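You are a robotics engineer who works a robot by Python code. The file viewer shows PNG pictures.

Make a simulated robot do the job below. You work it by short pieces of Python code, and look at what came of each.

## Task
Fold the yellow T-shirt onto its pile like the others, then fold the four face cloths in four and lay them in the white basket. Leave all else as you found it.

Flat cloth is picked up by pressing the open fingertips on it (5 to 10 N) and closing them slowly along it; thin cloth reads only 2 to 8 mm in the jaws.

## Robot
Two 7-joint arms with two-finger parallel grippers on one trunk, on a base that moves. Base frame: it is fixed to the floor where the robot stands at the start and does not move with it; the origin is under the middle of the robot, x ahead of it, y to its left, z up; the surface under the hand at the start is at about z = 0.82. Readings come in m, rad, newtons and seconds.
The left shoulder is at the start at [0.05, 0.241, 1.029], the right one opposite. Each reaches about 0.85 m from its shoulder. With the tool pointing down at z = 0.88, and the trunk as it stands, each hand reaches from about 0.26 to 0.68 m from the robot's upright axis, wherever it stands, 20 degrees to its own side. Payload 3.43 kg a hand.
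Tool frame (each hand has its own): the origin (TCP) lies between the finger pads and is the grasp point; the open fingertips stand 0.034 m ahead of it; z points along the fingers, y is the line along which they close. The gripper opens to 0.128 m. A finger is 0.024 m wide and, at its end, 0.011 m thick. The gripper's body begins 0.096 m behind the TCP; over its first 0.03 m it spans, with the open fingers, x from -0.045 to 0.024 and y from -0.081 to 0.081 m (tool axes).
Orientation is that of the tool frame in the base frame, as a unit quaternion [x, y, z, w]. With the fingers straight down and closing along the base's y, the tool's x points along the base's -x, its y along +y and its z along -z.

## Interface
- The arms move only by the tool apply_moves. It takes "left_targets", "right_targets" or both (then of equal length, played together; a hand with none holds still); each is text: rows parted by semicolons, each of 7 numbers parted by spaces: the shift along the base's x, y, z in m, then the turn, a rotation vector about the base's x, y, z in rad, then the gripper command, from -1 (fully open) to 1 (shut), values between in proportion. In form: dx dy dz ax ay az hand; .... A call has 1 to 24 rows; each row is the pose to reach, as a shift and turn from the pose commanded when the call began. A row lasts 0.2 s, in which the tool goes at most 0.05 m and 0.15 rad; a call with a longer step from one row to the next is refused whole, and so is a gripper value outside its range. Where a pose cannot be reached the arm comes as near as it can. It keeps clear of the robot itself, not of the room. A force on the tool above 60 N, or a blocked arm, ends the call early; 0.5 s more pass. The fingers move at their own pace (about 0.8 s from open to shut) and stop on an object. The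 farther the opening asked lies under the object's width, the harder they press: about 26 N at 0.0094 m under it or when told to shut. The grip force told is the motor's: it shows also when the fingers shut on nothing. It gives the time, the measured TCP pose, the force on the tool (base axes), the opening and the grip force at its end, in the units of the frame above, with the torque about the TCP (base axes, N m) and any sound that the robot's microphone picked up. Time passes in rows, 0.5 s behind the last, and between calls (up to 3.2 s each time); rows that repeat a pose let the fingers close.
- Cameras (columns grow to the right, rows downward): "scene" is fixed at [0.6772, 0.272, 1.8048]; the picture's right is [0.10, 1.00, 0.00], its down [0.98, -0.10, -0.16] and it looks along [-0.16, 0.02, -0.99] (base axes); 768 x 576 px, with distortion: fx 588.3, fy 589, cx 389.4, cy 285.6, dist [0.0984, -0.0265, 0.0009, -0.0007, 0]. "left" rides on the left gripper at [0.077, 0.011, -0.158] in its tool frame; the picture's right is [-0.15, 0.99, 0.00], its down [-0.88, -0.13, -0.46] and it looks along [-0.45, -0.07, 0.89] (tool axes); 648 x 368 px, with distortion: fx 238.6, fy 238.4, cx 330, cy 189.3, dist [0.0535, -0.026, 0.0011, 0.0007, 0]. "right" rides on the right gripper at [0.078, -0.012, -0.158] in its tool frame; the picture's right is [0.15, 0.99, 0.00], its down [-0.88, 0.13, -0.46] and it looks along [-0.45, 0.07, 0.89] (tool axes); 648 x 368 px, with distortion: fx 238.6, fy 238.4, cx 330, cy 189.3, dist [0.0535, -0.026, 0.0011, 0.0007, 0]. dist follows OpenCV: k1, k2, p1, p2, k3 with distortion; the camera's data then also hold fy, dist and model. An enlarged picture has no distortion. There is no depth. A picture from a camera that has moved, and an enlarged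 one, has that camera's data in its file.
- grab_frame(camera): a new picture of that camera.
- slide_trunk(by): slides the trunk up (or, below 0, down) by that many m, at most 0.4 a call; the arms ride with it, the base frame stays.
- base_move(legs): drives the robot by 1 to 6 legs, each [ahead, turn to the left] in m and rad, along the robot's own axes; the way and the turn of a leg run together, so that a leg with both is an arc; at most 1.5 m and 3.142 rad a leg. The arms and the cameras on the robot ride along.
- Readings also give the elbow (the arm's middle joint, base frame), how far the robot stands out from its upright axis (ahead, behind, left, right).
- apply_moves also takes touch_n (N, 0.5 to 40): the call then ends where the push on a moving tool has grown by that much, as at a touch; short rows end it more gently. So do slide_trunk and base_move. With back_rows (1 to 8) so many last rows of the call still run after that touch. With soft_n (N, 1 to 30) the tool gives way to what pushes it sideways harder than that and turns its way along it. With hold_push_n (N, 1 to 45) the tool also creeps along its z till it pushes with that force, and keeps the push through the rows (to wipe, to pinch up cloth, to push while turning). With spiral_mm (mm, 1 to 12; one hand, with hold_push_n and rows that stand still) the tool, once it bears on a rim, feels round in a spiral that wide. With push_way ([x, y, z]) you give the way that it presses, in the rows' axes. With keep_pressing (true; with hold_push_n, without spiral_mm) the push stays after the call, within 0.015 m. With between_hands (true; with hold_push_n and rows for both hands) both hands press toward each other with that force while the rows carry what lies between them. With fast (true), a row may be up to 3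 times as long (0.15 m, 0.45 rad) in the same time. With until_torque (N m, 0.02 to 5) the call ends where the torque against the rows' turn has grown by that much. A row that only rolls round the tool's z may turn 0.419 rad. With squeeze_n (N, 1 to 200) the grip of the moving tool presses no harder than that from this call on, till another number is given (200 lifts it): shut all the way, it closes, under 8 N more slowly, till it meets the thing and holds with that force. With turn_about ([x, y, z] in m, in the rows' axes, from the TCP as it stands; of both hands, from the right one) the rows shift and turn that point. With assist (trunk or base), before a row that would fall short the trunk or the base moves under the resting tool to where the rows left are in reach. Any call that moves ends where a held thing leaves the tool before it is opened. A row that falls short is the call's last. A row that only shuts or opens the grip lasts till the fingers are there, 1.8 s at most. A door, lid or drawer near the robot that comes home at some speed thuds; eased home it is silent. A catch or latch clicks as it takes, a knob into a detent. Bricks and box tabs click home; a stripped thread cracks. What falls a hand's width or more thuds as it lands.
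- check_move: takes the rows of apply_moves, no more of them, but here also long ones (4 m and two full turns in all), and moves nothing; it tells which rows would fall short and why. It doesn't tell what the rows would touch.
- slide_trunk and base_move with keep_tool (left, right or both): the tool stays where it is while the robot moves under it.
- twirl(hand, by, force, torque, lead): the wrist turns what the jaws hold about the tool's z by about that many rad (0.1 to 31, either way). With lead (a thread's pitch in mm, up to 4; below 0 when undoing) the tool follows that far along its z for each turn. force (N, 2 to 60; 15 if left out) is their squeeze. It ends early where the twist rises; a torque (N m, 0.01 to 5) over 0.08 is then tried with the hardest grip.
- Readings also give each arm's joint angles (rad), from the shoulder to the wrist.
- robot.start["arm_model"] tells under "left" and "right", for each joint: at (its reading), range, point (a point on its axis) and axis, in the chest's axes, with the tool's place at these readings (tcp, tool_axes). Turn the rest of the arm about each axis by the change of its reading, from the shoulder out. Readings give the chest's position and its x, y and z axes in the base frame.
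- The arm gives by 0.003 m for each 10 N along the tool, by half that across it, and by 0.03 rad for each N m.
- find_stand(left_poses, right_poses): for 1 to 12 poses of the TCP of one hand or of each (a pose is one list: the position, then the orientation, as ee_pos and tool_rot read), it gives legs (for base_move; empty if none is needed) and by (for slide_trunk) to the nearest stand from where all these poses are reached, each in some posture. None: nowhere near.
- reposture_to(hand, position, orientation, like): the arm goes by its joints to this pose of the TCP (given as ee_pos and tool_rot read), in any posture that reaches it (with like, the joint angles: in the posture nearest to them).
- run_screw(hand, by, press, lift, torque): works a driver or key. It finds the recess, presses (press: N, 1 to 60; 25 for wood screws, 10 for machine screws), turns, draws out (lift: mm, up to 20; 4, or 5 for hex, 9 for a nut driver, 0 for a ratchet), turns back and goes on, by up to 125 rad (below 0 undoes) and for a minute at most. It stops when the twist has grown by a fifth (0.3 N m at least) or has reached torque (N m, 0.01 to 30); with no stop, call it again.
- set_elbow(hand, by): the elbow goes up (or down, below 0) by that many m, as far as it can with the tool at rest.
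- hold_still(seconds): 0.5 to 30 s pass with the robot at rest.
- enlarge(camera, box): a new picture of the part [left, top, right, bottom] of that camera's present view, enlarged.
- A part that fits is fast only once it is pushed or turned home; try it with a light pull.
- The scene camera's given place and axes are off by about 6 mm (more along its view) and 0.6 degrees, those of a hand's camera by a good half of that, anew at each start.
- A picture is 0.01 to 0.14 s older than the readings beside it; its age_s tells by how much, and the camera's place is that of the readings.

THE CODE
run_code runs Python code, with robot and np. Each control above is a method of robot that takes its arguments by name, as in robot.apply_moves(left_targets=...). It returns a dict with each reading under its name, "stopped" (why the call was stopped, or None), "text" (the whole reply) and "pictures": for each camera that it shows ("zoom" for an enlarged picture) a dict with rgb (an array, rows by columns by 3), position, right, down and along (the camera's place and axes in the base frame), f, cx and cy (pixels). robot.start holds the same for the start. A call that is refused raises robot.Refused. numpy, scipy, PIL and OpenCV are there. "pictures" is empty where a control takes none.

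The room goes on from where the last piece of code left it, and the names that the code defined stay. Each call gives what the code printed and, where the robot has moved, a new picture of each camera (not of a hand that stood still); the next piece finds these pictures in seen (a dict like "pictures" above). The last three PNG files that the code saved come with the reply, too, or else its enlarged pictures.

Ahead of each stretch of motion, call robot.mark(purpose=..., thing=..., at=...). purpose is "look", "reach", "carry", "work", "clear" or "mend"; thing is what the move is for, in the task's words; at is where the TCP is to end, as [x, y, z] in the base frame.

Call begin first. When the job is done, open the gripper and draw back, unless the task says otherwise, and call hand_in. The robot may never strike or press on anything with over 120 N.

Request:
begin()

```text
The code runs in /workdir/runs/start0.
t: 0.0
left_ee_pos: [0.2389, 0.1907, 1.015]
left_tool_rot: [-0.001, 1.0, -0.001, 0.0]
left_contact_force: [0.4, 0.3, 0.1]
left_torque: [0.02, -0.01, 0.02]
left_opening: 0.1282
left_grasp_force: 0.0
left_joint angles: [1.887, 0.819, -0.955, 2.267, -0.794, 2.011, -1.436]
left_elbow: [0.2555, 0.4552, 1.1088]
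right_ee_pos: [0.4387, -0.04, 1.0052]
right_tool_rot: [0.0, 1.0, 0.0, 0.0]
right_contact_force: [0.9, 0.5, -0.4]
right_torque: [0.0, 0.0, 0.01]
right_opening: 0.1281
right_grasp_force: 0.0
right_joint angles: [1.862, 0.244, -1.274, 1.431, -1.321, 1.963, -1.862]
right_elbow: [0.3406, -0.2956, 1.1227]
trunk travel left (down, up): [-0.2, 0.201]
robot x, y, heading: [-0.0004, 0.0032, -0.001]
stands out: [0.484, 0.28, 0.526, 0.365]
chest position: [-0.0004, 0.0002, 1.0284]
chest axes: [[1.0, 0.0, 0.0], [0.0, 1.0, 0.0], [0.0, 0.0, 1.0]]
at 0 s; pictures: scene, right, left
```

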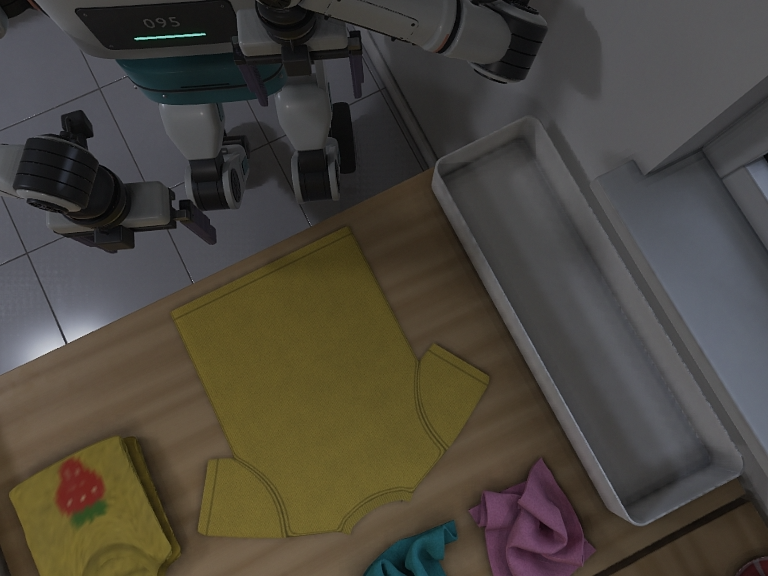

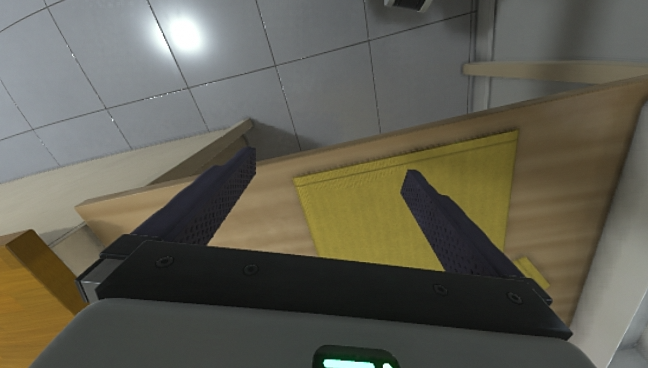

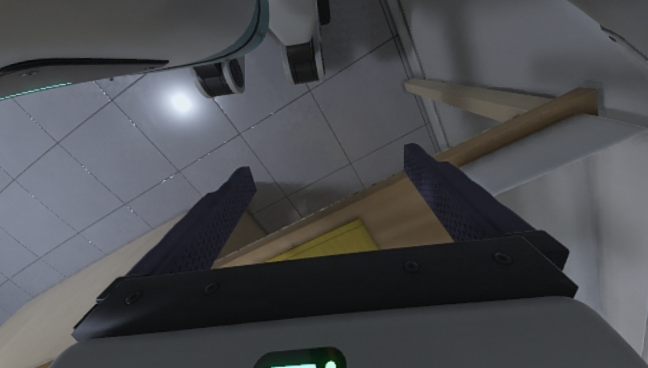

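```python
import cv2, json
from PIL import Image
print(robot.start.keys())
p=robot.start['pictures']['scene']
print({k:(v if k!='rgb' else v.shape) for k,v in p.items()})
print(robot.start['arm_model'])
Image.fromarray(p['rgb']).resize((1536,1152),Image.LANCZOS).save('scene2.png')
r=robot.enlarge(camera='scene',box=[0,400,240,576])
print(r['text']); print({k:(v if k!='rgb' else v.shape) for k,v in r['pictures']['zoom'].items()})
Image.fromarray(r['pictures']['zoom']['rgb']).save('z1.png')
r=robot.enlarge(camera='scene',box=[340,400,640,576])
Image.fromarray(r['pictures']['zoom']['rgb']).save('z2.png')
```

```text
dict_keys(['stopped', 'text', 't', 'left_ee_pos', 'left_tool_rot', 'left_contact_force', 'left_torque', 'left_opening', 'left_grasp_force', 'left_joint angles', 'left_elbow', 'right_ee_pos', 'right_tool_rot', 'right_contact_force', 'right_torque', 'right_opening', 'right_grasp_force', 'right_joint angles', 'right_elbow', 'trunk travel left (down, up)', 'robot x, y, heading', 'stands out', 'chest position', 'chest axes', 'pictures', 'arm_model'])
{'position': array([0.6772, 0.272 , 1.8048]), 'right': array([0.0981, 0.9952, 0.    ]), 'down': array([ 0.9816, -0.0968, -0.1646]), 'along': array([-0.1638,  0.0161, -0.9864]), 'f': 588.3, 'cx': 389.4, 'cy': 285.6, 'fy': 589.0, 'dist': array([ 0.0984, -0.0265,  0.0009, -0.0007,  0.    ]), 'model': 'radial', 'age_s': 0.067, 'rgb': (576, 768, 3)}
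{'left': {'at': [1.88722, 0.81804, -0.95522, 2.26736, -0.79378, 2.00992, -1.43623], 'range': [[-1.15192, 2.96706], [-0.40143, 2.56563], [-2.56563, 2.56563], [0.03491, 2.51327], [-2.86234, 2.86234], [-2.00713, 2.00713], [-3.00197, 3.00197]], 'point': [[0.05, 0.1768, 0.0], [0.05, 0.2412, 0.0], [0.1104, 0.309, 0.0198], [0.2591, 0.4562, 0.0806], [0.2625, 0.3742, 0.1343], [0.238, 0.1913, 0.2213], [0.238, 0.1913, 0.1663]], 'axis': [[0.0, -1.0, 0.0], [-0.3112, 0.0, 0.9503], [-0.6497, -0.7298, -0.2128], [0.6545, -0.3947, -0.6448], [0.1203, 0.8964, -0.4266], [0.9911, -0.133, 0.0], [0.0002, 0.0016, 1.0]], 'slides': [False, False, False, False, False, False, False], 'tcp': [0.2379, 0.191, -0.0147], 'tool_axes': [[-1.0, -0.0012, 0.0002], [-0.0012, 1.0, -0.0016], [-0.0002, -0.0016, -1.0]]}, 'right': {'at': [1.86262, 0.24522, -1.27444, 1.43134, -1.32156, 1.96262, -1.86279], 'range': [[-1.15192, 2.96706], [-0.40143, 2.56563], [-2.56563, 2.56563], [0.03491, 2.51327], [-2.86234, 2.86234], [-2.00713, 2.00713], [-3.00197, 3.00197]], 'point': [[0.05, -0.1767, 0.0], [0.05, -0.2411, 0.0], [0.1364, -0.2637, 0.026], [0.3408, -0.2979, 0.0934], [0.3843, -0.2203, 0.1347], [0.4386, -0.0397, 0.2126], [0.4386, -0.0397, 0.1576]], 'axis': [[0.0, -1.0, 0.0], [0.2877, 0.0, -0.9577], [0.9291, -0.2428, 0.2791], [-0.343, -0.2832, 0.8956], [0.2661, 0.8851, 0.3819], [-0.9576, 0.288, -0.0002], [0.0002, -0.0001, -1.0]], 'slides': [False, False, False, False, False, False, False], 'tcp': [0.4387, -0.0397, -0.0234], 'tool_axes': [[-1.0, 0.0001, -0.0002], [0.0001, 1.0, -0.0001], [0.0002, -0.0001, -1.0]]}}
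3.34 times; it has an f, cx and cy of its own
{'position': array([0.6772, 0.272 , 1.8048]), 'right': array([0.0981, 0.9952, 0.    ]), 'down': array([ 0.9816, -0.0968, -0.1646]), 'along': array([-0.1638,  0.0161, -0.9864]), 'f': 1965.8, 'cx': 1252.1, 'cy': -366.7, 'age_s': 0.067, 'rgb': (576, 768, 3)}
at 0 s; pictures: scene2.png, z1.png, z2.png
```

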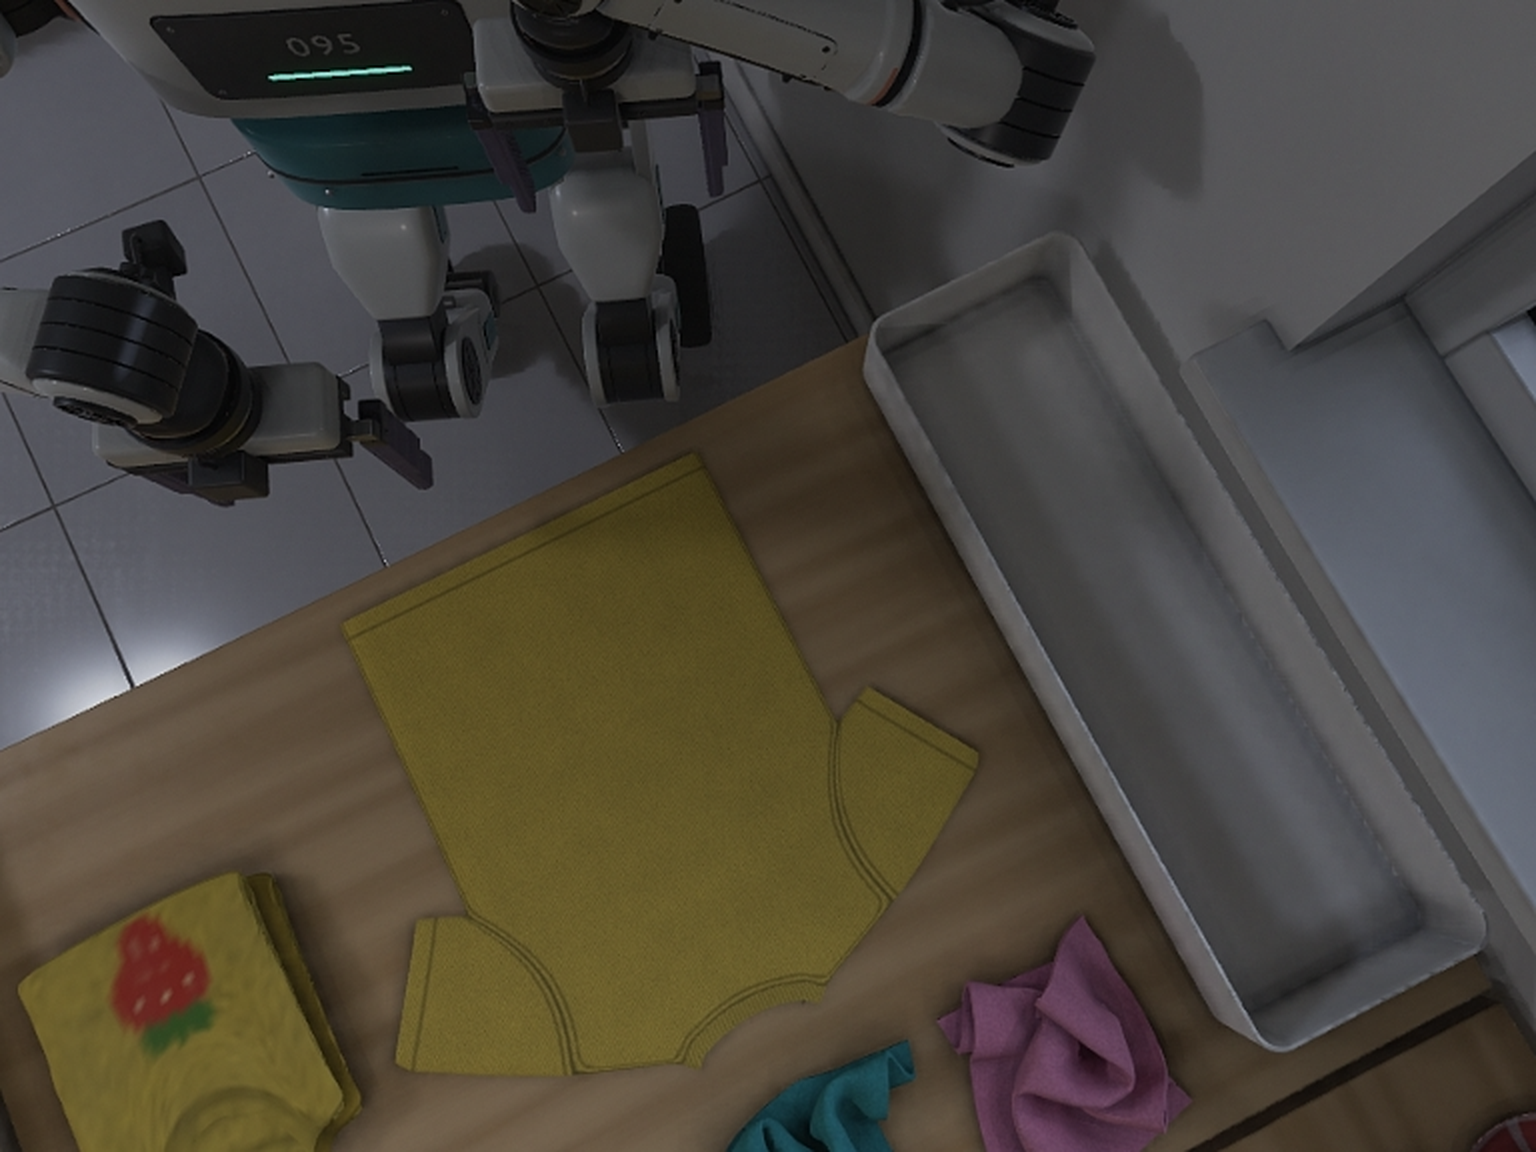

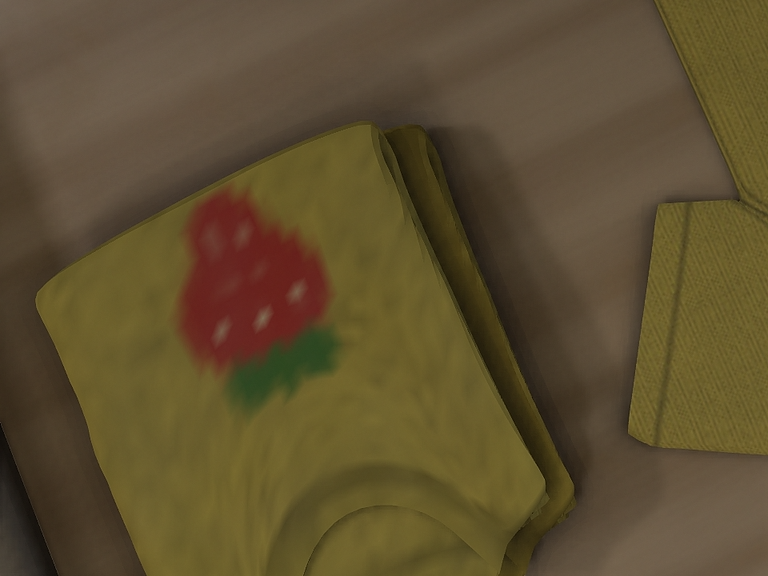

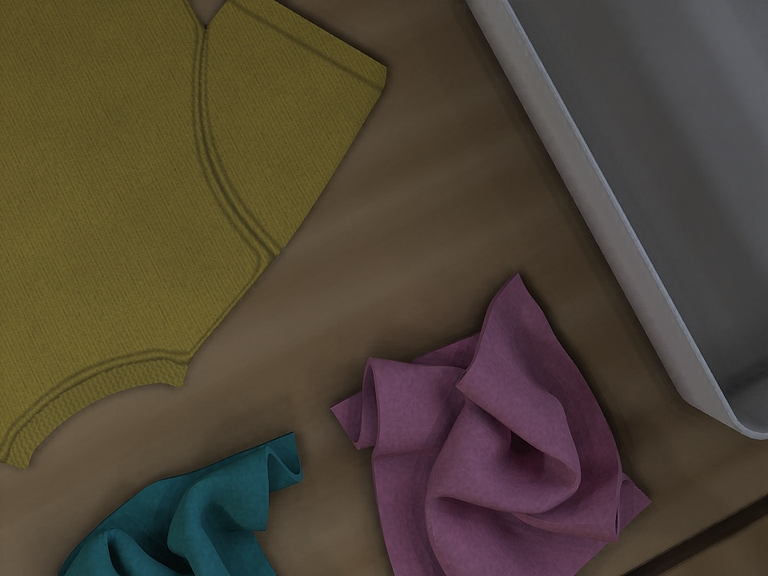

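```python
from scipy.spatial.transform import Rotation as Rot
def Kd(p):
    K=np.array([[p['f'],0,p['cx']],[0,p.get('fy',p['f']),p['cy']],[0,0,1.]])
    d=np.array(p['dist'],float) if p.get('dist') is not None else np.zeros(5)
    return K,d
def camR(p): return np.array([p['right'],p['down'],p['along']],float)
def ray(p,uv):
    K,d=Kd(p); uv=np.array(uv,float).reshape(-1,1,2)
    n=cv2.undistortPointsIter(uv,K,d,None,None,(cv2.TERM_CRITERIA_COUNT|cv2.TERM_CRITERIA_EPS,50,1e-9)).reshape(-1,2)
    return np.c_[n,np.ones(len(n))]@camR(p)
def px2w(p,uv,z):
    r=ray(p,uv); o=np.array(p['position'])
    return o+r*((z-o[2])/r[:,2])[:,None]
def w2px(p,P):
    K,d=Kd(p); P=np.array(P,float).reshape(-1,3)
    c=(P-p['position'])@camR(p).T
    x=c[:,0]/c[:,2]; y=c[:,1]/c[:,2]; r2=x*x+y*y
    k=1+d[0]*r2+d[1]*r2*r2+d[4]*r2**3
    xd=x*k+2*d[2]*x*y+d[3]*(r2+2*x*x); yd=y*k+d[2]*(r2+2*y*y)+2*d[3]*x*y
    uv=np.c_[K[0,0]*xd+K[0,2],K[1,1]*yd+K[1,2]]
    uv[(c[:,2]<=0.01)|(r2>3.2)]=-1000
    return uv
S0=robot.start['pictures']['scene']
pts={'edgeL':(0,375),'edgeR':(433,168),'hemR':(171.5,313),'hemL':(348,226),'pitL':(418,360),'slL1':(434,343),'slL2':(490,377),'shL':(446,451),'nkL':(411,501),'nkR':(350,534),'shR':(288,537),'slR2':(198,533),'slR1':(208,459),'pitR':(234,457)}
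for k,v in pts.items(): print(k,px2w(S0,v,0.82).round(4))
for k,v in {'p1':(9,493),'p2':(120,436),'p3':(171,555),'p2b':(136,437),'p3b':(181,553)}.items(): print(k,px2w(S0,v,0.85).round(4))
```

```text
edgeL [[ 0.5961 -0.3441  0.82  ]]
edgeR [[0.3139 0.3844 0.82  ]]
hemR [[ 0.5239 -0.0767  0.82  ]]
hemL [[0.4031 0.2273 0.82  ]]
pitL [[0.6427 0.323  0.82  ]]
slL1 [[0.6174 0.3526 0.82  ]]
slL2 [[0.6815 0.438  0.82  ]]
shL [[0.7905 0.3523 0.82  ]]
nkL [[0.8599 0.2883 0.82  ]]
nkR [[0.8981 0.1885 0.82  ]]
shR [[0.8921 0.0924 0.82  ]]
slR2 [[ 0.8705 -0.0448  0.82  ]]
slR1 [[ 0.7633 -0.0265  0.82  ]]
pitR [[0.7648 0.0142 0.82  ]]
p1 [[ 0.7745 -0.3078  0.85  ]]
p2 [[ 0.7113 -0.1485  0.85  ]]
p3 [[ 0.8901 -0.0751  0.85  ]]
p2b [[ 0.7156 -0.1247  0.85  ]]
p3b [[ 0.8892 -0.0605  0.85  ]]
at 0 s; pictures: none, as the robot has not moved
```

```python
TH=np.radians(21.2)
U=np.array([np.cos(TH),np.sin(TH),0]); V=np.array([-np.sin(TH),np.cos(TH),0]); Z=np.array([0,0,1.])
RT=np.array([U,V,Z]).T
def T2W(p): return np.array(p,float)@RT.T
def W2T(p): return np.array(p,float)@RT
def ortho(p,z=0.82,ur=(0.35,1.15),vr=(-0.65,0.55),res=0.001,grid=0.05,gain=1.5,name=None):
    # picture: up = +u (away from robot), left = +v
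    us=np.arange(ur[1],ur[0],-res); vs=np.arange(vr[1],vr[0],-res)
    VV,UU=np.meshgrid(vs,us)
    P=T2W(np.c_[UU.ravel(),VV.ravel(),np.full(UU.size,z)])
    uv=w2px(p,P).astype(np.float32)
    im=cv2.remap(p['rgb'],uv[:,0].reshape(UU.shape),uv[:,1].reshape(UU.shape),cv2.INTER_CUBIC)
    im=np.clip(im.astype(float)*gain,0,255).astype(np.uint8)
    raw=im.copy()
    if grid:
        ov=im.copy()
        for u in np.arange(np.ceil(ur[0]/grid-1e-6)*grid,ur[1],grid):
            y=int(round((ur[1]-u)/res)); cv2.line(ov,(0,y),(im.shape[1],y),(255,255,255),1)
        for v in np.arange(np.ceil(vr[0]/grid-1e-6)*grid,vr[1],grid):
            x=int(round((vr[1]-v)/res)); cv2.line(ov,(x,0),(x,im.shape[0]),(255,255,255),1)
        im=cv2.addWeighted(ov,0.22,im,0.78,0)
        for u in np.arange(np.ceil(ur[0]/grid-1e-6)*grid,ur[1],grid):
            y=int(round((ur[1]-u)/res)); cv2.putText(im,'%.2f'%u,(2,y-2),0,0.42,(0,255,255),1,cv2.LINE_AA)
        for v in np.arange(np.ceil(vr[0]/grid-1e-6)*grid,vr[1],grid):
            x=int(round((vr[1]-v)/res)); cv2.putText(im,'%.2f'%v,(x-16,12),0,0.42,(0,255,255),1,cv2.LINE_AA)
    if name: Image.fromarray(im).save(name)
    return raw
ortho(S0,name='o.png')
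for k,v in pts.items(): print(k,W2T(px2w(S0,v,0.82)).round(4))
ortho(robot.start['pictures']['right'],name='o2.png',ur=(0.2,1.0),vr=(-0.9,0.5),gain=1,res=0.0012)
ortho(robot.start['pictures']['left'],name='o3.png',ur=(0.0,0.8),vr=(-0.7,0.7),gain=1,res=0.0012)
```

```text
edgeL [[ 0.4313 -0.5364  0.82  ]]
edgeR [[0.4317 0.2449 0.82  ]]
hemR [[ 0.4607 -0.261   0.82  ]]
hemL [[0.458  0.0661 0.82  ]]
pitL [[0.716  0.0688 0.82  ]]
slL1 [[0.7031 0.1055 0.82  ]]
slL2 [[0.7937 0.1619 0.82  ]]
shL [[0.8644 0.0426 0.82  ]]
nkL [[ 0.9059 -0.0421  0.82  ]]
nkR [[ 0.9055 -0.149   0.82  ]]
shR [[ 0.8651 -0.2364  0.82  ]]
slR2 [[ 0.7954 -0.3566  0.82  ]]
slR1 [[ 0.702  -0.3007  0.82  ]]
pitR [[ 0.7182 -0.2633  0.82  ]]
at 0 s; pictures: o.png, o2.png, o3.png
```

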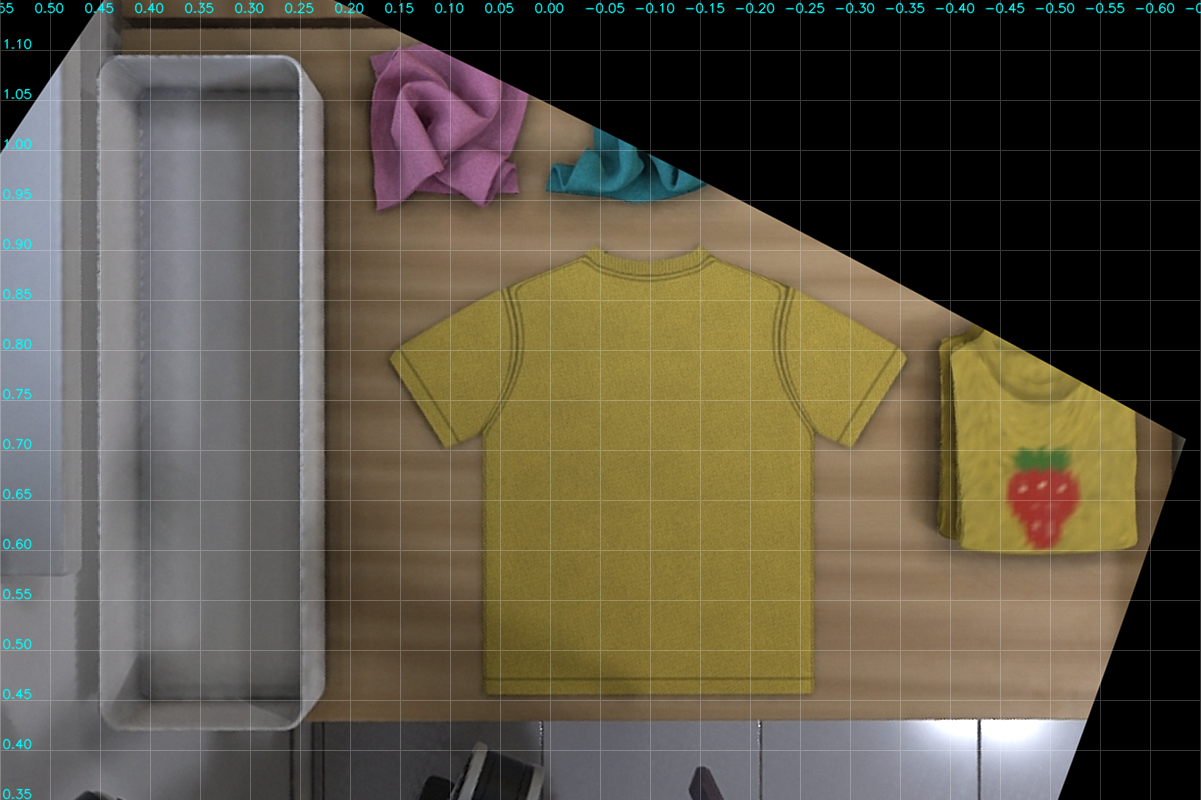

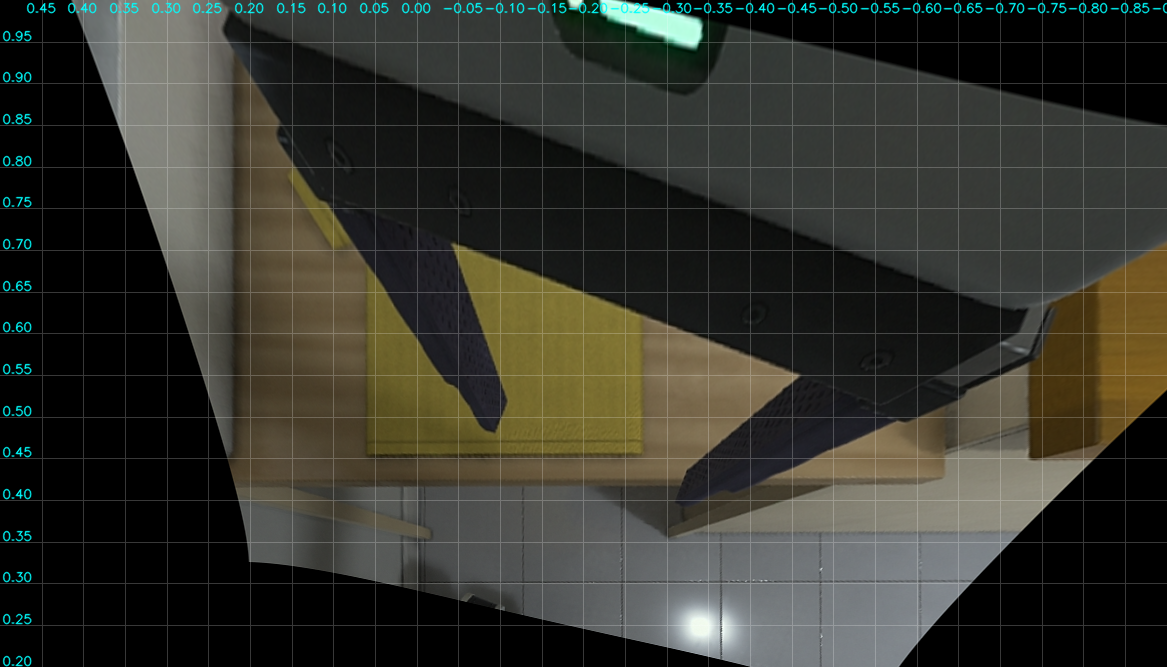

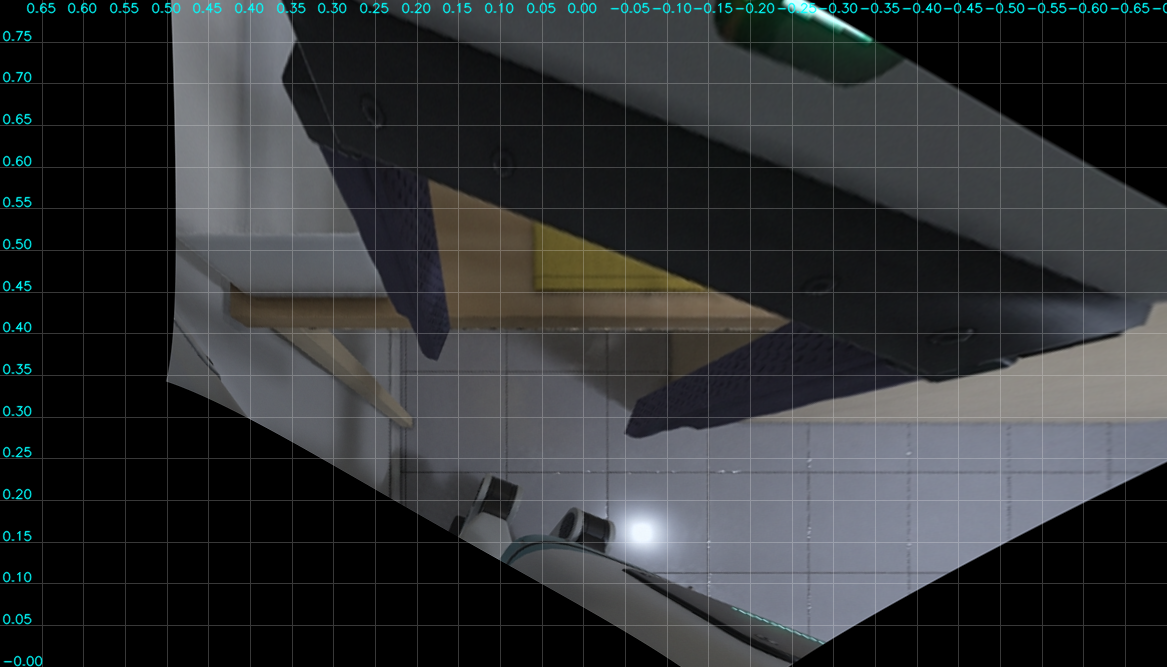

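```python
AM=robot.start['arm_model']
def fk(side,q):
    m=AM[side]; R=np.eye(3); t=np.zeros(3); P=[];A=[]
    for i in range(7):
        a=np.array(m['axis'][i]); a=a/np.linalg.norm(a); p=np.array(m['point'][i])
        P.append(R@p+t); A.append(R@a)
        Ri=Rot.from_rotvec(a*(q[i]-m['at'][i])).as_matrix()
        t=R@(p-Ri@p)+t; R=R@Ri
    return R@np.array(m['tcp'])+t, R@np.array(m['tool_axes']).T, np.array(P), np.array(A)
def toolR(yaw=0,lean=0,leandir=0):
    """tool pointing down in table axes. yaw(deg): 0 = closing along v, camera on the robot's side. lean(deg): the fingertips point toward table direction leandir(deg, 0=+u, 90=+v)."""
    R0=np.diag([-1.,1,-1])
    R=Rot.from_euler('z',yaw,degrees=True).as_matrix()@R0
    d=np.array([np.cos(np.radians(leandir)),np.sin(np.radians(leandir)),0])
    ax=np.cross([0,0,-1.],d)
    return RT@Rot.from_rotvec(ax*np.radians(lean)).as_matrix()@R
def quat(R): return Rot.from_matrix(R).as_quat().tolist()
def pose(pt,R,tip=True):
    p=T2W(pt)
    if tip: p=p-0.034*R[:,2]
    return list(map(float,p))+quat(R)
r=robot.check_move(left_targets='0.3 0.1 -0.05 0 0 0 -1'); print(r)
for pt in [(0.79,0.15,0.82),(0.9,-0.03,0.82),(1.0,0.1,0.82),(1.08,0.1,0.82)]:
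    for lean in (0,30,50):
        r=robot.find_stand(left_poses=[pose(pt,toolR(0,lean,0))]); print(pt,lean,r['text'])
for uv,z in [((200,103),0.8),((200,103),0.7),((170,57),1.0),((170,57),0.9),((215,208),0.4),((215,208),0.3),((215,208),0.5),((345,170),0.08),((343,103),0.1)]:
    print(uv,z,px2w(S0,uv,z).round(3))
print(W2T(px2w(S0,[(400,110),(425,160),(380,70)],0)))
```

```text
{'stopped': None, 'text': 'every row is in reach', 'every row is in reach': '', 'pictures': {}}
(0.79, 0.15, 0.82) 0 legs: [[0.0, 0.785], [0.2121, 0.0], [0.0, -0.785]]
by: 0.0
(0.79, 0.15, 0.82) 30 legs: [[0.075, 0.0]]
by: 0.0
(0.79, 0.15, 0.82) 50 legs: []
by: 0.0
(0.9, -0.03, 0.82) 0 legs: [[0.225, 0.0], [0.0, -0.524]]
by: 0.0
(0.9, -0.03, 0.82) 30 legs: [[0.225, 0.0]]
by: 0.0
(0.9, -0.03, 0.82) 50 legs: [[0.15, 0.0]]
by: 0.0
(1.0, 0.1, 0.82) 0 legs: [[0.0, 0.321], [0.2372, 0.0], [0.0, -1.368]]
by: 0.0
(1.0, 0.1, 0.82) 30 legs: [[0.225, 0.0], [0.0, -0.262]]
by: 0.0
(1.0, 0.1, 0.82) 50 legs: [[0.225, 0.0]]
by: 0.0
(1.08, 0.1, 0.82) 0 legs: None
by: None
(1.08, 0.1, 0.82) 30 legs: [[0.0, 0.321], [0.2372, 0.0], [0.0, -1.368]]
by: 0.0
(1.08, 0.1, 0.82) 50 legs: [[0.225, 0.0], [0.0, -0.262]]
by: 0.0
(200, 103) 0.8 [[ 0.147 -0.017  0.8  ]]
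(200, 103) 0.7 [[ 0.094 -0.045  0.7  ]]
(170, 57) 1.0 [[0.18  0.003 1.   ]]
(170, 57) 0.9 [[ 0.118 -0.031  0.9  ]]
(215, 208) 0.4 [[ 0.21  -0.111  0.4  ]]
(215, 208) 0.3 [[ 0.177 -0.139  0.3  ]]
(215, 208) 0.5 [[ 0.244 -0.084  0.5  ]]
(345, 170) 0.08 [[0.021 0.2   0.08 ]]
(343, 103) 0.1 [[-0.185  0.214  0.1  ]]
[[-0.03864843  0.4359536   0.        ]
 [ 0.14811972  0.43095566  0.        ]
 [-0.19034625  0.43973097  0.        ]]
at 0 s; pictures: scene
```

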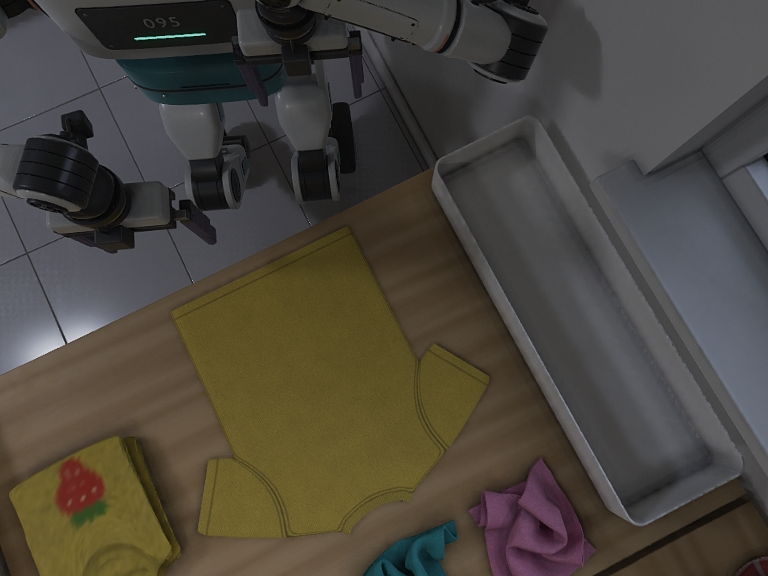

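```python
ST=dict(robot.start)
def tipbox(st,side):
    p=np.array(st[side+'_ee_pos']); R=Rot.from_quat(st[side+'_tool_rot']).as_matrix(); o=st[side+'_opening']
    out=[]
    for s in (-1,1):
        out.append(np.array([p+R@np.array([x,s*(o/2+y),0.034]) for x,y in ((-.012,0),(.012,0),(.012,.011),(-.012,.011))]))
    return out
def zoom(cam,box):
    return robot.enlarge(camera=cam,box=[int(b) for b in box])['pictures']['zoom']
def gam(im,g=0.7): return (255*(im/255.)**g).astype(np.uint8)
def showtips(st,side,name,half=64,fix=lambda p:p):
    tb=tipbox(st,side); c=w2px(S0,np.mean(tb,axis=(0,1)))[0]
    c[0]=np.clip(c[0],half,768-half); c[1]=np.clip(c[1],half*.75,576-half*.75)
    z=fix(zoom('scene',[c[0]-half,c[1]-half*.75,c[0]+half,c[1]+half*.75]))
    im=gam(z['rgb'],0.55).copy()
    for b in tb:
        cv2.polylines(im,[np.round(w2px(z,b)*16).astype(np.int32)],True,(0,255,0),1,cv2.LINE_AA,4)
    Image.fromarray(im).save(name); return z
showtips(ST,'left','a.png',72); showtips(ST,'right','b.png',72)
im=[]
for s in ('left','right'):
    p=robot.start['pictures'][s]; i=cv2.resize(gam(p['rgb']),None,fx=2,fy=2,interpolation=cv2.INTER_CUBIC)
    for b in tipbox(ST,s): cv2.polylines(i,[np.round((w2px(p,b)*2+.5)*16).astype(np.int32)],True,(0,255,0),1,cv2.LINE_AA,4)
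    im.append(i[200:500])
Image.fromarray(np.vstack(im)).save('c.png')
```

```text
at 0 s; pictures: a.png, b.png, c.png
```

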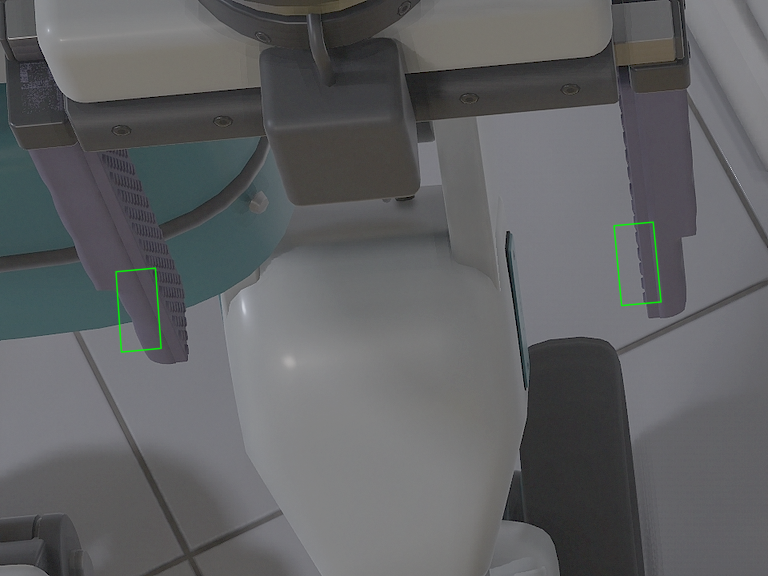

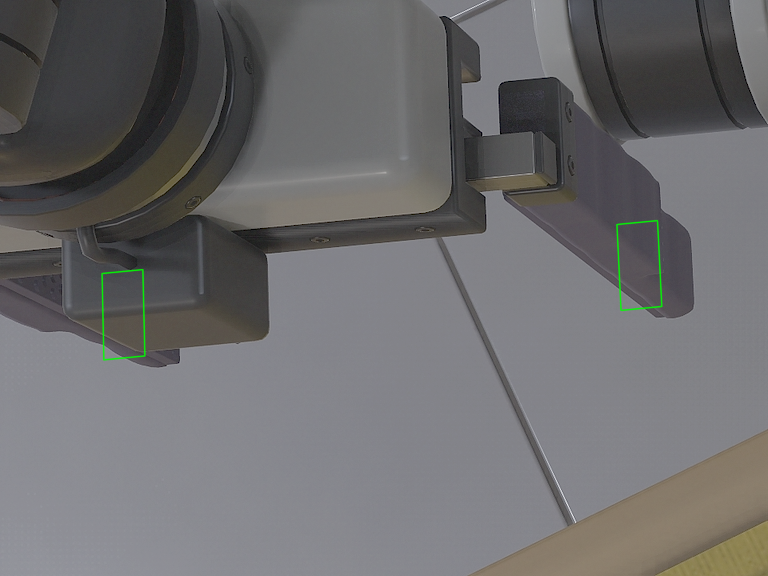

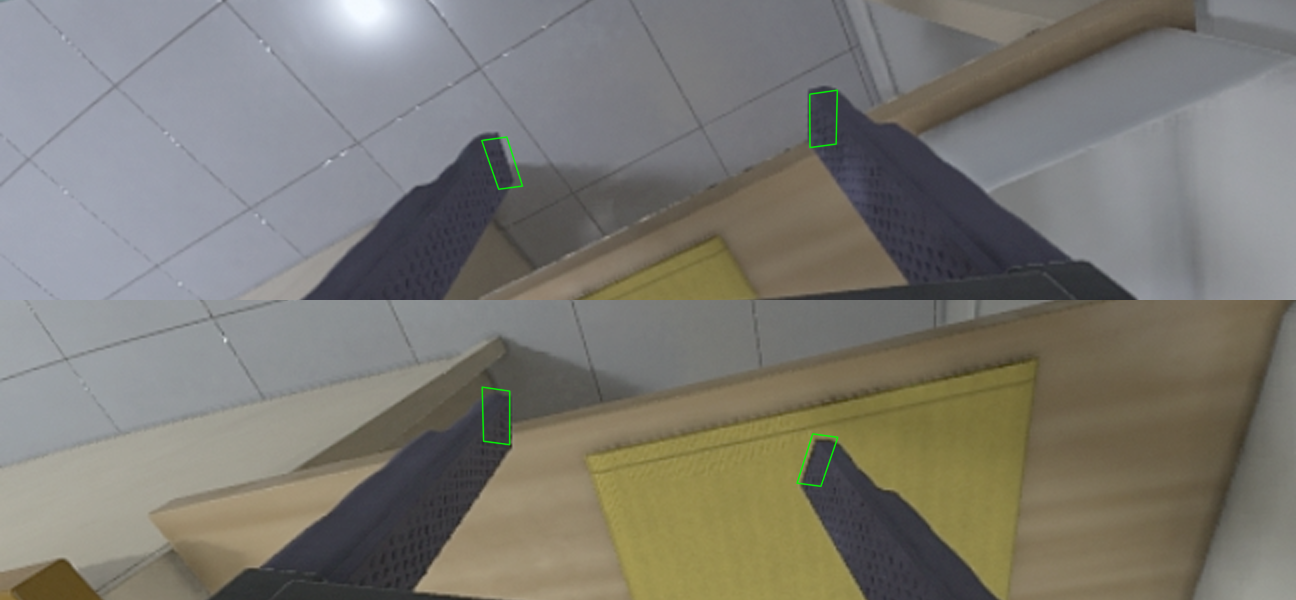

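```python
from scipy.optimize import least_squares
CAL=[] # (world point, ray in camera axes (x,y), sigma m)
def addcal(z,Pw,uv,sig=0.001):
    CAL.append((np.array(Pw),np.array([(uv[0]-z['cx'])/z['f'],(uv[1]-z['cy'])/z['f']]),sig))
zl=showtips(ST,'left','a.png',72); zr=showtips(ST,'right','b.png',72)
tl=tipbox(ST,'left'); tr=tipbox(ST,'right')
for z,P,d in ((zl,tl[0][0],(27,13)),(zl,tl[1][0],(26,14)),(zr,tr[0][0],(33,7)),(zr,tr[1][0],(33,8))):
    addcal(z,P,w2px(z,P)[0]+d)
pr=robot.start['pictures']['right']; pl=robot.start['pictures']['left']
def addcal_raw(Pw,uv,sig):
    r=ray(S0,uv)[0]@camR(S0).T; CAL.append((np.array(Pw),r[:2]/r[2],sig))
addcal_raw(px2w(pr,(518.5,129.5),0.82)[0],(348,226),0.004)
addcal_raw(px2w(pr,(292.5,178),0.82)[0],(171.5,313),0.004)
CORR=np.zeros(6)
def fitcal():
    global CORR
    R0=camR(S0); o=np.array(S0['position'])
    def res(x):
        R=Rot.from_rotvec(x[3:]).as_matrix()@R0; oo=o+x[:3]@R0
        out=list(x[:3]/[0.004,0.004,0.008])+list(x[3:]/0.007)
        for P,n,s in CAL:
            c=R@(P-oo); out+=list((c[:2]/c[2]-n)*c[2]/s)
        return out
    s=least_squares(res,np.zeros(6)); CORR=s.x; print(CORR.round(4),np.round(s.fun[6:],1))
def fx(p):
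    q=dict(p); R0=camR(S0); R=Rot.from_rotvec(CORR[3:]).as_matrix()@R0
    q['position']=np.array(S0['position'])+CORR[:3]@R0; q['right'],q['down'],q['along']=R; return q
fitcal()
for k,v in pts.items(): print(k,W2T(px2w(fx(S0),v,0.82)).round(4))
import os
os.remove('a.png');os.remove('b.png')
def chestT(base): # base=(u,v,heading deg in table, dz)
    R=RT@Rot.from_euler('z',base[2],degrees=True).as_matrix(); return R,T2W([base[0],base[1],1.0284+(base[3] if len(base)>3 else 0)])
def ik(side,base,tipT,R,q0=None,w=0.02):
    Rc,pc=chestT(base); p=Rc.T@(T2W(tipT)-0.034*R[:,2]-pc); Rr=Rc.T@R
    rg=np.array(AM[side]['range']); q0=np.array(AM[side]['at'] if q0 is None else q0); q0=np.clip(q0,rg[:,0]+.021,rg[:,1]-.021)
    def res(q):
        t,Rt,_,_=fk(side,q); return np.r_[(t-p)*10,Rot.from_matrix(Rt@Rr.T).as_rotvec()*2,w*(q-q0)]
    s=least_squares(res,q0,bounds=(rg[:,0]+.02,rg[:,1]-.02)); t,Rt,P,_=fk(side,s.x)
    return s.x,np.linalg.norm(t-p),np.linalg.norm(s.fun[3:6])/2,W2T(np.r_[P,[t]]@Rc.T+pc)
for s in ('left','right'):
    _,_,P,_=fk(s,AM[s]['at']); print(np.linalg.norm(P[3]-P[1]),np.linalg.norm(P[5]-P[3]))
    ds=[]
    for e in np.linspace(0.04,2.5,8):
        q=np.array(AM[s]['at']); q[3]=e; _,_,P,_=fk(s,q); ds.append(np.linalg.norm(P[5]-P[1]))
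    print(np.round(ds,3))
```

```text
[-0.0023 -0.0009 -0.0047 -0.0013  0.0046  0.001 ] [ 0.4 -0.  -0.2 -0.3  0.4  0.  -0.7 -0.1  0.4  0.7 -0.2  0.5]
edgeL [[ 0.4258 -0.5465  0.82  ]]
edgeR [[0.4256 0.2402 0.82  ]]
hemR [[ 0.4552 -0.2686  0.82  ]]
hemL [[0.4522 0.0606 0.82  ]]
pitL [[0.7117 0.0637 0.82  ]]
slL1 [[0.6986 0.1005 0.82  ]]
slL2 [[0.7896 0.1573 0.82  ]]
shL [[0.8607 0.0376 0.82  ]]
nkL [[ 0.9026 -0.0474  0.82  ]]
nkR [[ 0.9024 -0.1548  0.82  ]]
shR [[ 0.8621 -0.2428  0.82  ]]
slR2 [[ 0.7922 -0.364   0.82  ]]
slR1 [[ 0.6982 -0.308   0.82  ]]
pitR [[ 0.7144 -0.2703  0.82  ]]
0.31055461677456997 0.30068872609394587
[0.611 0.606 0.583 0.542 0.484 0.411 0.326 0.231]
0.310667732473136 0.3007336362963079
[0.611 0.606 0.583 0.542 0.484 0.411 0.326 0.23 ]
at 0 s; pictures: 020_zoom.png, 021_zoom.png
```

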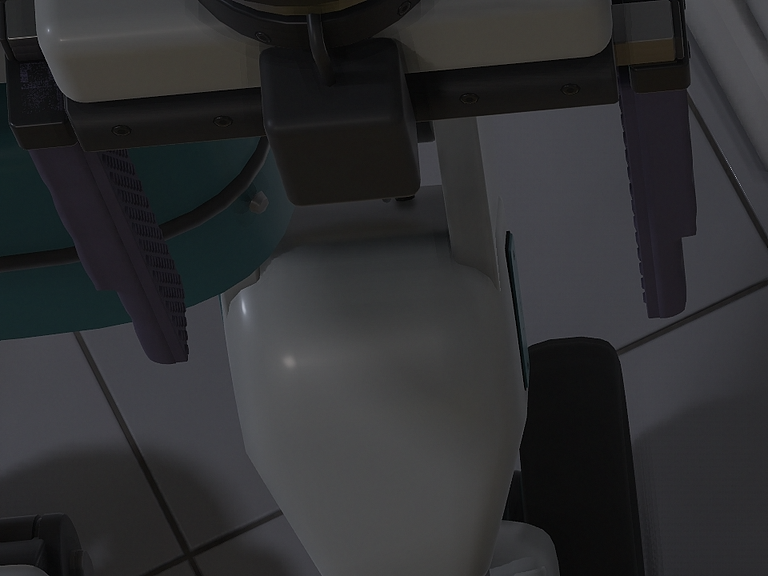

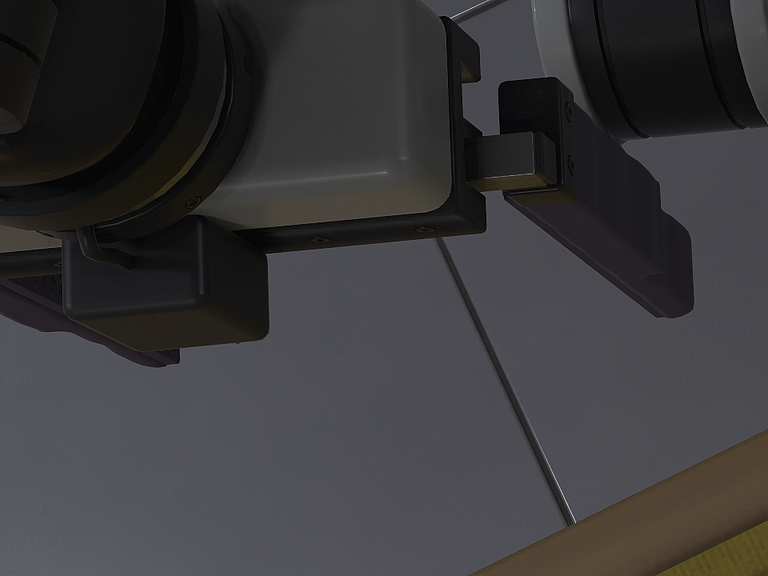

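```python
from scipy.interpolate import PchipInterpolator, CubicSpline
from scipy.spatial.transform import RotationSpline, Slerp
GR={'left':0.128,'right':0.128}
def upd(r):
    for k,v in r.items():
        if k not in('pictures',): ST[k]=v
    return r
def curR(s): return Rot.from_quat(ST[s+'_tool_rot']).as_matrix()
def curtip(s): return W2T(np.array(ST[s+'_ee_pos'])+0.034*curR(s)[:,2])
def gcmd(o): return float(np.clip(1-2*o/0.128,-1,1))
def show(r=None):
    if r is not None and r.get('stopped'): print('STOPPED:',r['stopped'])
    for s in ('left','right'):
        R=RT.T@curR(s)
        print(s,'tip',curtip(s).round(4),'z',R[:,2].round(2),'x',R[:,0].round(2),'F',ST[s+'_contact_force'],'open',ST[s+'_opening'],'grip',ST[s+'_grasp_force'],'elb',W2T(ST[s+'_elbow']).round(2),'q',np.round(ST[s+'_joint angles'],2))
    c=W2T(ST['chest position']); h=np.degrees(ST['robot x, y, heading'][2]-TH)
    print('base',c.round(3),'head %.1f'%h,'out',ST['stands out'],'t',ST['t'])
    if r is not None:
        for l in r['text'].split('\n'):
            if ':' not in l or l.split(':')[0] not in robot.start: print('  |',l)
def curbase():
    c=W2T(ST['chest position']); a=np.array(ST['chest axes'])[0]
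    return (c[0],c[1],np.degrees(np.arctan2(a[1],a[0])-TH),c[2]-1.0284)
def rows_of(s,samples,p0=None,R0=None):
    p0=np.array(ST[s+'_ee_pos']) if p0 is None else p0; R0=curR(s) if R0 is None else R0
    out=[]
    for tip,R,o in samples:
        p=T2W(tip)-0.034*R[:,2]
        out.append(' '.join('%.5f'%x for x in np.r_[p-p0,Rot.from_matrix(R@R0.T).as_rotvec(),gcmd(o)]))
    return '; '.join(out)
def spline(s,keys,ts=None,start=None):
    """keys: list of (tip,R,opening); returns f(t), t in 0..1"""
    k=[start or (curtip(s),curR(s),GR[s])]+list(keys)
    P=np.array([x[0] for x in k],float); Rs=Rot.from_matrix(np.array([x[1] for x in k])); O=np.array([x[2] for x in k],float)
    if ts is None:
        d=np.maximum(np.linalg.norm(np.diff(P,axis=0),axis=1),0.33*(Rs[1:]*Rs[:-1].inv()).magnitude()); d=np.maximum(d,0.012)
        ts=np.cumsum(d)/d.sum()
    ts=np.r_[0,ts]; ts[-1]=1
    fp=PchipInterpolator(ts,P); fr=Slerp(ts,Rs)
    return lambda t:(fp(t),fr(min(max(t,0),1)).as_matrix(),float(np.interp(t,ts,O)))
def ease(t,a=0.2):
    v=1/(1-a)
    return v*t*t/(2*a) if t<a else (1-v*(1-t)**2/(2*a) if t>1-a else v*(t-a/2))
def sample(fs,vmax=0.045,wmax=0.135,nmin=2,a=0.15):
    for n in range(nmin,200):
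        tt=[ease(i/n,a) for i in range(n+1)]; ok=True; out={}
        for s,f in fs.items():
            sm=[f(t) for t in tt]
            P=np.array([T2W(x[0])-0.034*x[1][:,2] for x in sm]); Rs=Rot.from_matrix(np.array([x[1] for x in sm]))
            if np.linalg.norm(np.diff(P,axis=0),axis=1).max()>vmax or (Rs[1:]*Rs[:-1].inv()).magnitude().max()>wmax: ok=False;break
            sm=sm[1:]
            # no changes of the opening by under 3 mm
            last=GR[s]; res=[]; fin=sm[-1][2]
            for x in sm:
                o=x[2]
                if abs(o-fin)<0.004: o=fin
                if abs(o-last)>=0.004 or o==fin: last=o
                res.append((x[0],x[1],last))
            out[s]=res
        if ok: return out
    raise Exception('too long')
def play(sm,check=False,**kw):
    n=len(next(iter(sm.values()))); nc=int(np.ceil(n/24)); step=int(np.ceil(n/nc))
    if check:
        idx=np.unique(np.round(np.linspace(0,n-1,min(n,24))).astype(int))
        r=robot.check_move(**{s+'_targets':rows_of(s,[v[i] for i in idx]) for s,v in sm.items()}); print('check',n,'rows:',r['text']); return r['text'].startswith('every row is in reach')
    for i in range(0,n,step):
        r=upd(robot.apply_moves(**{s+'_targets':rows_of(s,v[i:i+step]) for s,v in sm.items()},**kw))
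        for s,v in sm.items(): GR[s]=v[min(i+step,n)-1][2]
        if r['stopped']: break
    return r
def plan(left=None,right=None,tl=None,tr=None,**kw):
    fs={}
    if left: fs['left']=spline('left',left,tl)
    if right: fs['right']=spline('right',right,tr)
    return sample(fs,**kw)
def mark(purpose,thing,tip,R=None):
    R=toolR() if R is None else R
    robot.mark(purpose=purpose,thing=thing,at=[float(x) for x in T2W(tip)-0.034*R[:,2]])
def tR(yaw=0,fu=0,fv=0):
    """fingertips point forward (+u) by fu deg and left (+v) by fv deg"""
    d=np.array([np.tan(np.radians(fu)),np.tan(np.radians(fv))])
    return toolR(yaw,np.degrees(np.arctan(np.linalg.norm(d))),np.degrees(np.arctan2(d[1],d[0])))
for base in [(0.168,-0.065,-21.2),(0.186,-0.072,-21.2)]:
  q=None
  for tip,R in [((0.785,0.13,0.82),tR(90,0,-25)),((0.785,0.06,0.93),tR(90,15,-15)),((0.785,-0.02,0.96),tR(90,25,0)),((0.785,-0.11,0.92),tR(90,30,15)),((0.785,-0.155,0.835),tR(90,35,25))]:
    q,e,er,P=ik('left',base,tip,R,q); print('L',round(e,4),round(er,3),q.round(2),P[3].round(2),P[5].round(2))
  q=None
  for tip,R in [((0.48,0.048,0.82),tR(-90)),((0.48,-0.02,0.88),tR(-90,0,30)),((0.48,-0.075,0.835),tR(-90,0,55))]:
    q,e,er,P=ik('right',base,tip,R,q); print('R',round(e,4),round(er,3),q.round(2),P[3].round(2),P[5].round(2))
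```

```text
L 0.0 0.0 [ 1.46  1.25 -1.3   1.38 -1.26  1.51 -1.06] [0.51 0.37 1.02] [0.79 0.24 1.06]
L 0.0 0.0 [ 1.71  1.11 -1.26  1.65 -1.52  1.64 -0.64] [0.54 0.34 1.06] [0.72 0.13 1.18]
L 0.0 0.0 [ 1.84  0.77 -1.38  1.67 -1.76  1.79 -0.36] [0.59 0.25 1.1 ] [ 0.67 -0.02  1.2 ]
L 0.0 0.0 [ 1.82  0.36 -1.54  1.44 -1.92  1.87 -0.23] [0.6  0.12 1.1 ] [ 0.65 -0.17  1.15]
L 0.0 0.0 [ 1.68  0.12 -1.7   1.24 -2.05  1.83 -0.15] [0.6  0.05 1.06] [ 0.64 -0.25  1.04]
R 0.0137 0.08 [ 1.86 -0.38 -1.57  1.47 -1.3   1.41 -0.1 ] [ 0.43 -0.28  1.11] [0.47 0.02 1.09]
R 0.0 0.0 [ 1.69  0.14 -1.4   1.87 -1.3   1.2  -0.2 ] [ 0.4  -0.44  1.07] [ 0.48 -0.15  1.11]
R 0.0 0.0 [ 1.24  0.57 -1.34  2.03 -1.25  0.92 -0.67] [ 0.31 -0.54  0.94] [ 0.48 -0.3   0.99]
L 0.0 0.0 [ 1.45  1.31 -1.31  1.47 -1.24  1.49 -1.04] [0.52 0.37 1.02] [0.79 0.24 1.06]
L 0.0 0.0 [ 1.71  1.16 -1.25  1.73 -1.5   1.65 -0.61] [0.55 0.34 1.05] [0.72 0.13 1.18]
L 0.0 0.0 [ 1.85  0.8  -1.36  1.75 -1.74  1.82 -0.32] [0.6  0.25 1.09] [ 0.67 -0.02  1.2 ]
L 0.0 0.0 [ 1.82  0.39 -1.53  1.53 -1.9   1.9  -0.17] [0.62 0.12 1.1 ] [ 0.65 -0.17  1.15]
L 0.0 0.0 [ 1.69  0.15 -1.69  1.35 -2.04  1.86 -0.08] [0.62 0.05 1.06] [ 0.64 -0.25  1.04]
R 0.0156 0.091 [ 1.89 -0.38 -1.57  1.53 -1.28  1.38 -0.05] [ 0.44 -0.29  1.12] [0.48 0.01 1.09]
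R 0.0 0.0 [ 1.72  0.14 -1.42  1.93 -1.3   1.16 -0.14] [ 0.42 -0.45  1.08] [ 0.48 -0.15  1.11]
R 0.0 0.0 [ 1.27  0.59 -1.38  2.1  -1.28  0.87 -0.62] [ 0.33 -0.55  0.95] [ 0.48 -0.3   0.99]
at 0 s; pictures: none, as the robot has not moved
```

```python
def segd(a,b,c,d):
    t=np.linspace(0,1,12)[:,None]; A=a+(b-a)*t; B=c+(d-c)*t
    return np.linalg.norm(A[:,None]-B[None],axis=2).min()
def armd(PL,PR):
    f=lambda P:[(P[1],P[3]),(P[3],P[5]),(P[5],P[7])]
    return min(segd(*a,*b) for a in f(PL) for b in f(PR))
def evalseq(base,L,Rr,ql=None,qr=None,verb=False):
    out=[]
    for i in range(len(L or Rr)):
        el=er=0;PL=PR=None
        if L: ql,e,a,PL=ik('left',base,*L[i][:2],ql); el=e+a*.1
        if Rr: qr,e,a,PR=ik('right',base,*Rr[i][:2],qr); er=e+a*.1
        out.append((el,er,armd(PL,PR) if L and Rr else 0,PL[3][1] if L else 0,ql[3] if L else 0,qr[3] if Rr else 0))
        if verb: print(np.round(out[-1],3),ql.round(2) if L else '',qr.round(2) if Rr else '')
    o=np.array(out); return 'errL %.3f errR %.3f dist %.3f elbV %.2f q4L %.2f q4R %.2f'%(o[:,0].max(),o[:,1].max(),o[:,2].min(),o[:,3].max(),o[:,4].min(),o[:,5].min())
L=[((0.785,0.13,0.82),tR(90,0,-5)),((0.785,0.06,0.93),tR(90,15,-5)),((0.785,-0.02,0.96),tR(90,28,0)),((0.785,-0.11,0.92),tR(90,33,15)),((0.785,-0.155,0.835),tR(90,38,25))]
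Rr=[((0.48,0.048,0.82),tR(-90)),((0.48,0.02,0.865),tR(-90,0,15)),((0.48,-0.02,0.88),tR(-90,0,30)),((0.48,-0.055,0.865),tR(-90,0,42)),((0.48,-0.075,0.835),tR(-90,0,55))]
for base in [(0.17,-0.103,0),(0.19,-0.103,0),(0.18,-0.07,0),(0.18,-0.07,-10),(0.18,-0.04,-10),(0.18,-0.04,-21),(0.17,-0.02,-21)]:
    print(base,evalseq(base,L,Rr))
```

```text
(0.17, -0.103, 0) errL 0.000 errR 0.000 dist 0.160 elbV 0.27 q4L 0.88 q4R 1.49
(0.19, -0.103, 0) errL 0.000 errR 0.000 dist 0.162 elbV 0.28 q4L 1.05 q4R 1.55
(0.18, -0.07, 0) errL 0.006 errR 0.000 dist 0.158 elbV 0.29 q4L 0.86 q4R 1.66
(0.18, -0.07, -10) errL 0.000 errR 0.000 dist 0.162 elbV 0.32 q4L 1.09 q4R 1.51
(0.18, -0.04, -10) errL 0.000 errR 0.000 dist 0.162 elbV 0.33 q4L 0.92 q4R 1.63
(0.18, -0.04, -21) errL 0.000 errR 0.003 dist 0.162 elbV 0.35 q4L 1.23 q4R 1.50
(0.17, -0.02, -21) errL 0.000 errR 0.000 dist 0.162 elbV 0.35 q4L 1.08 q4R 1.51
at 0 s; pictures: none, as the robot has not moved
```

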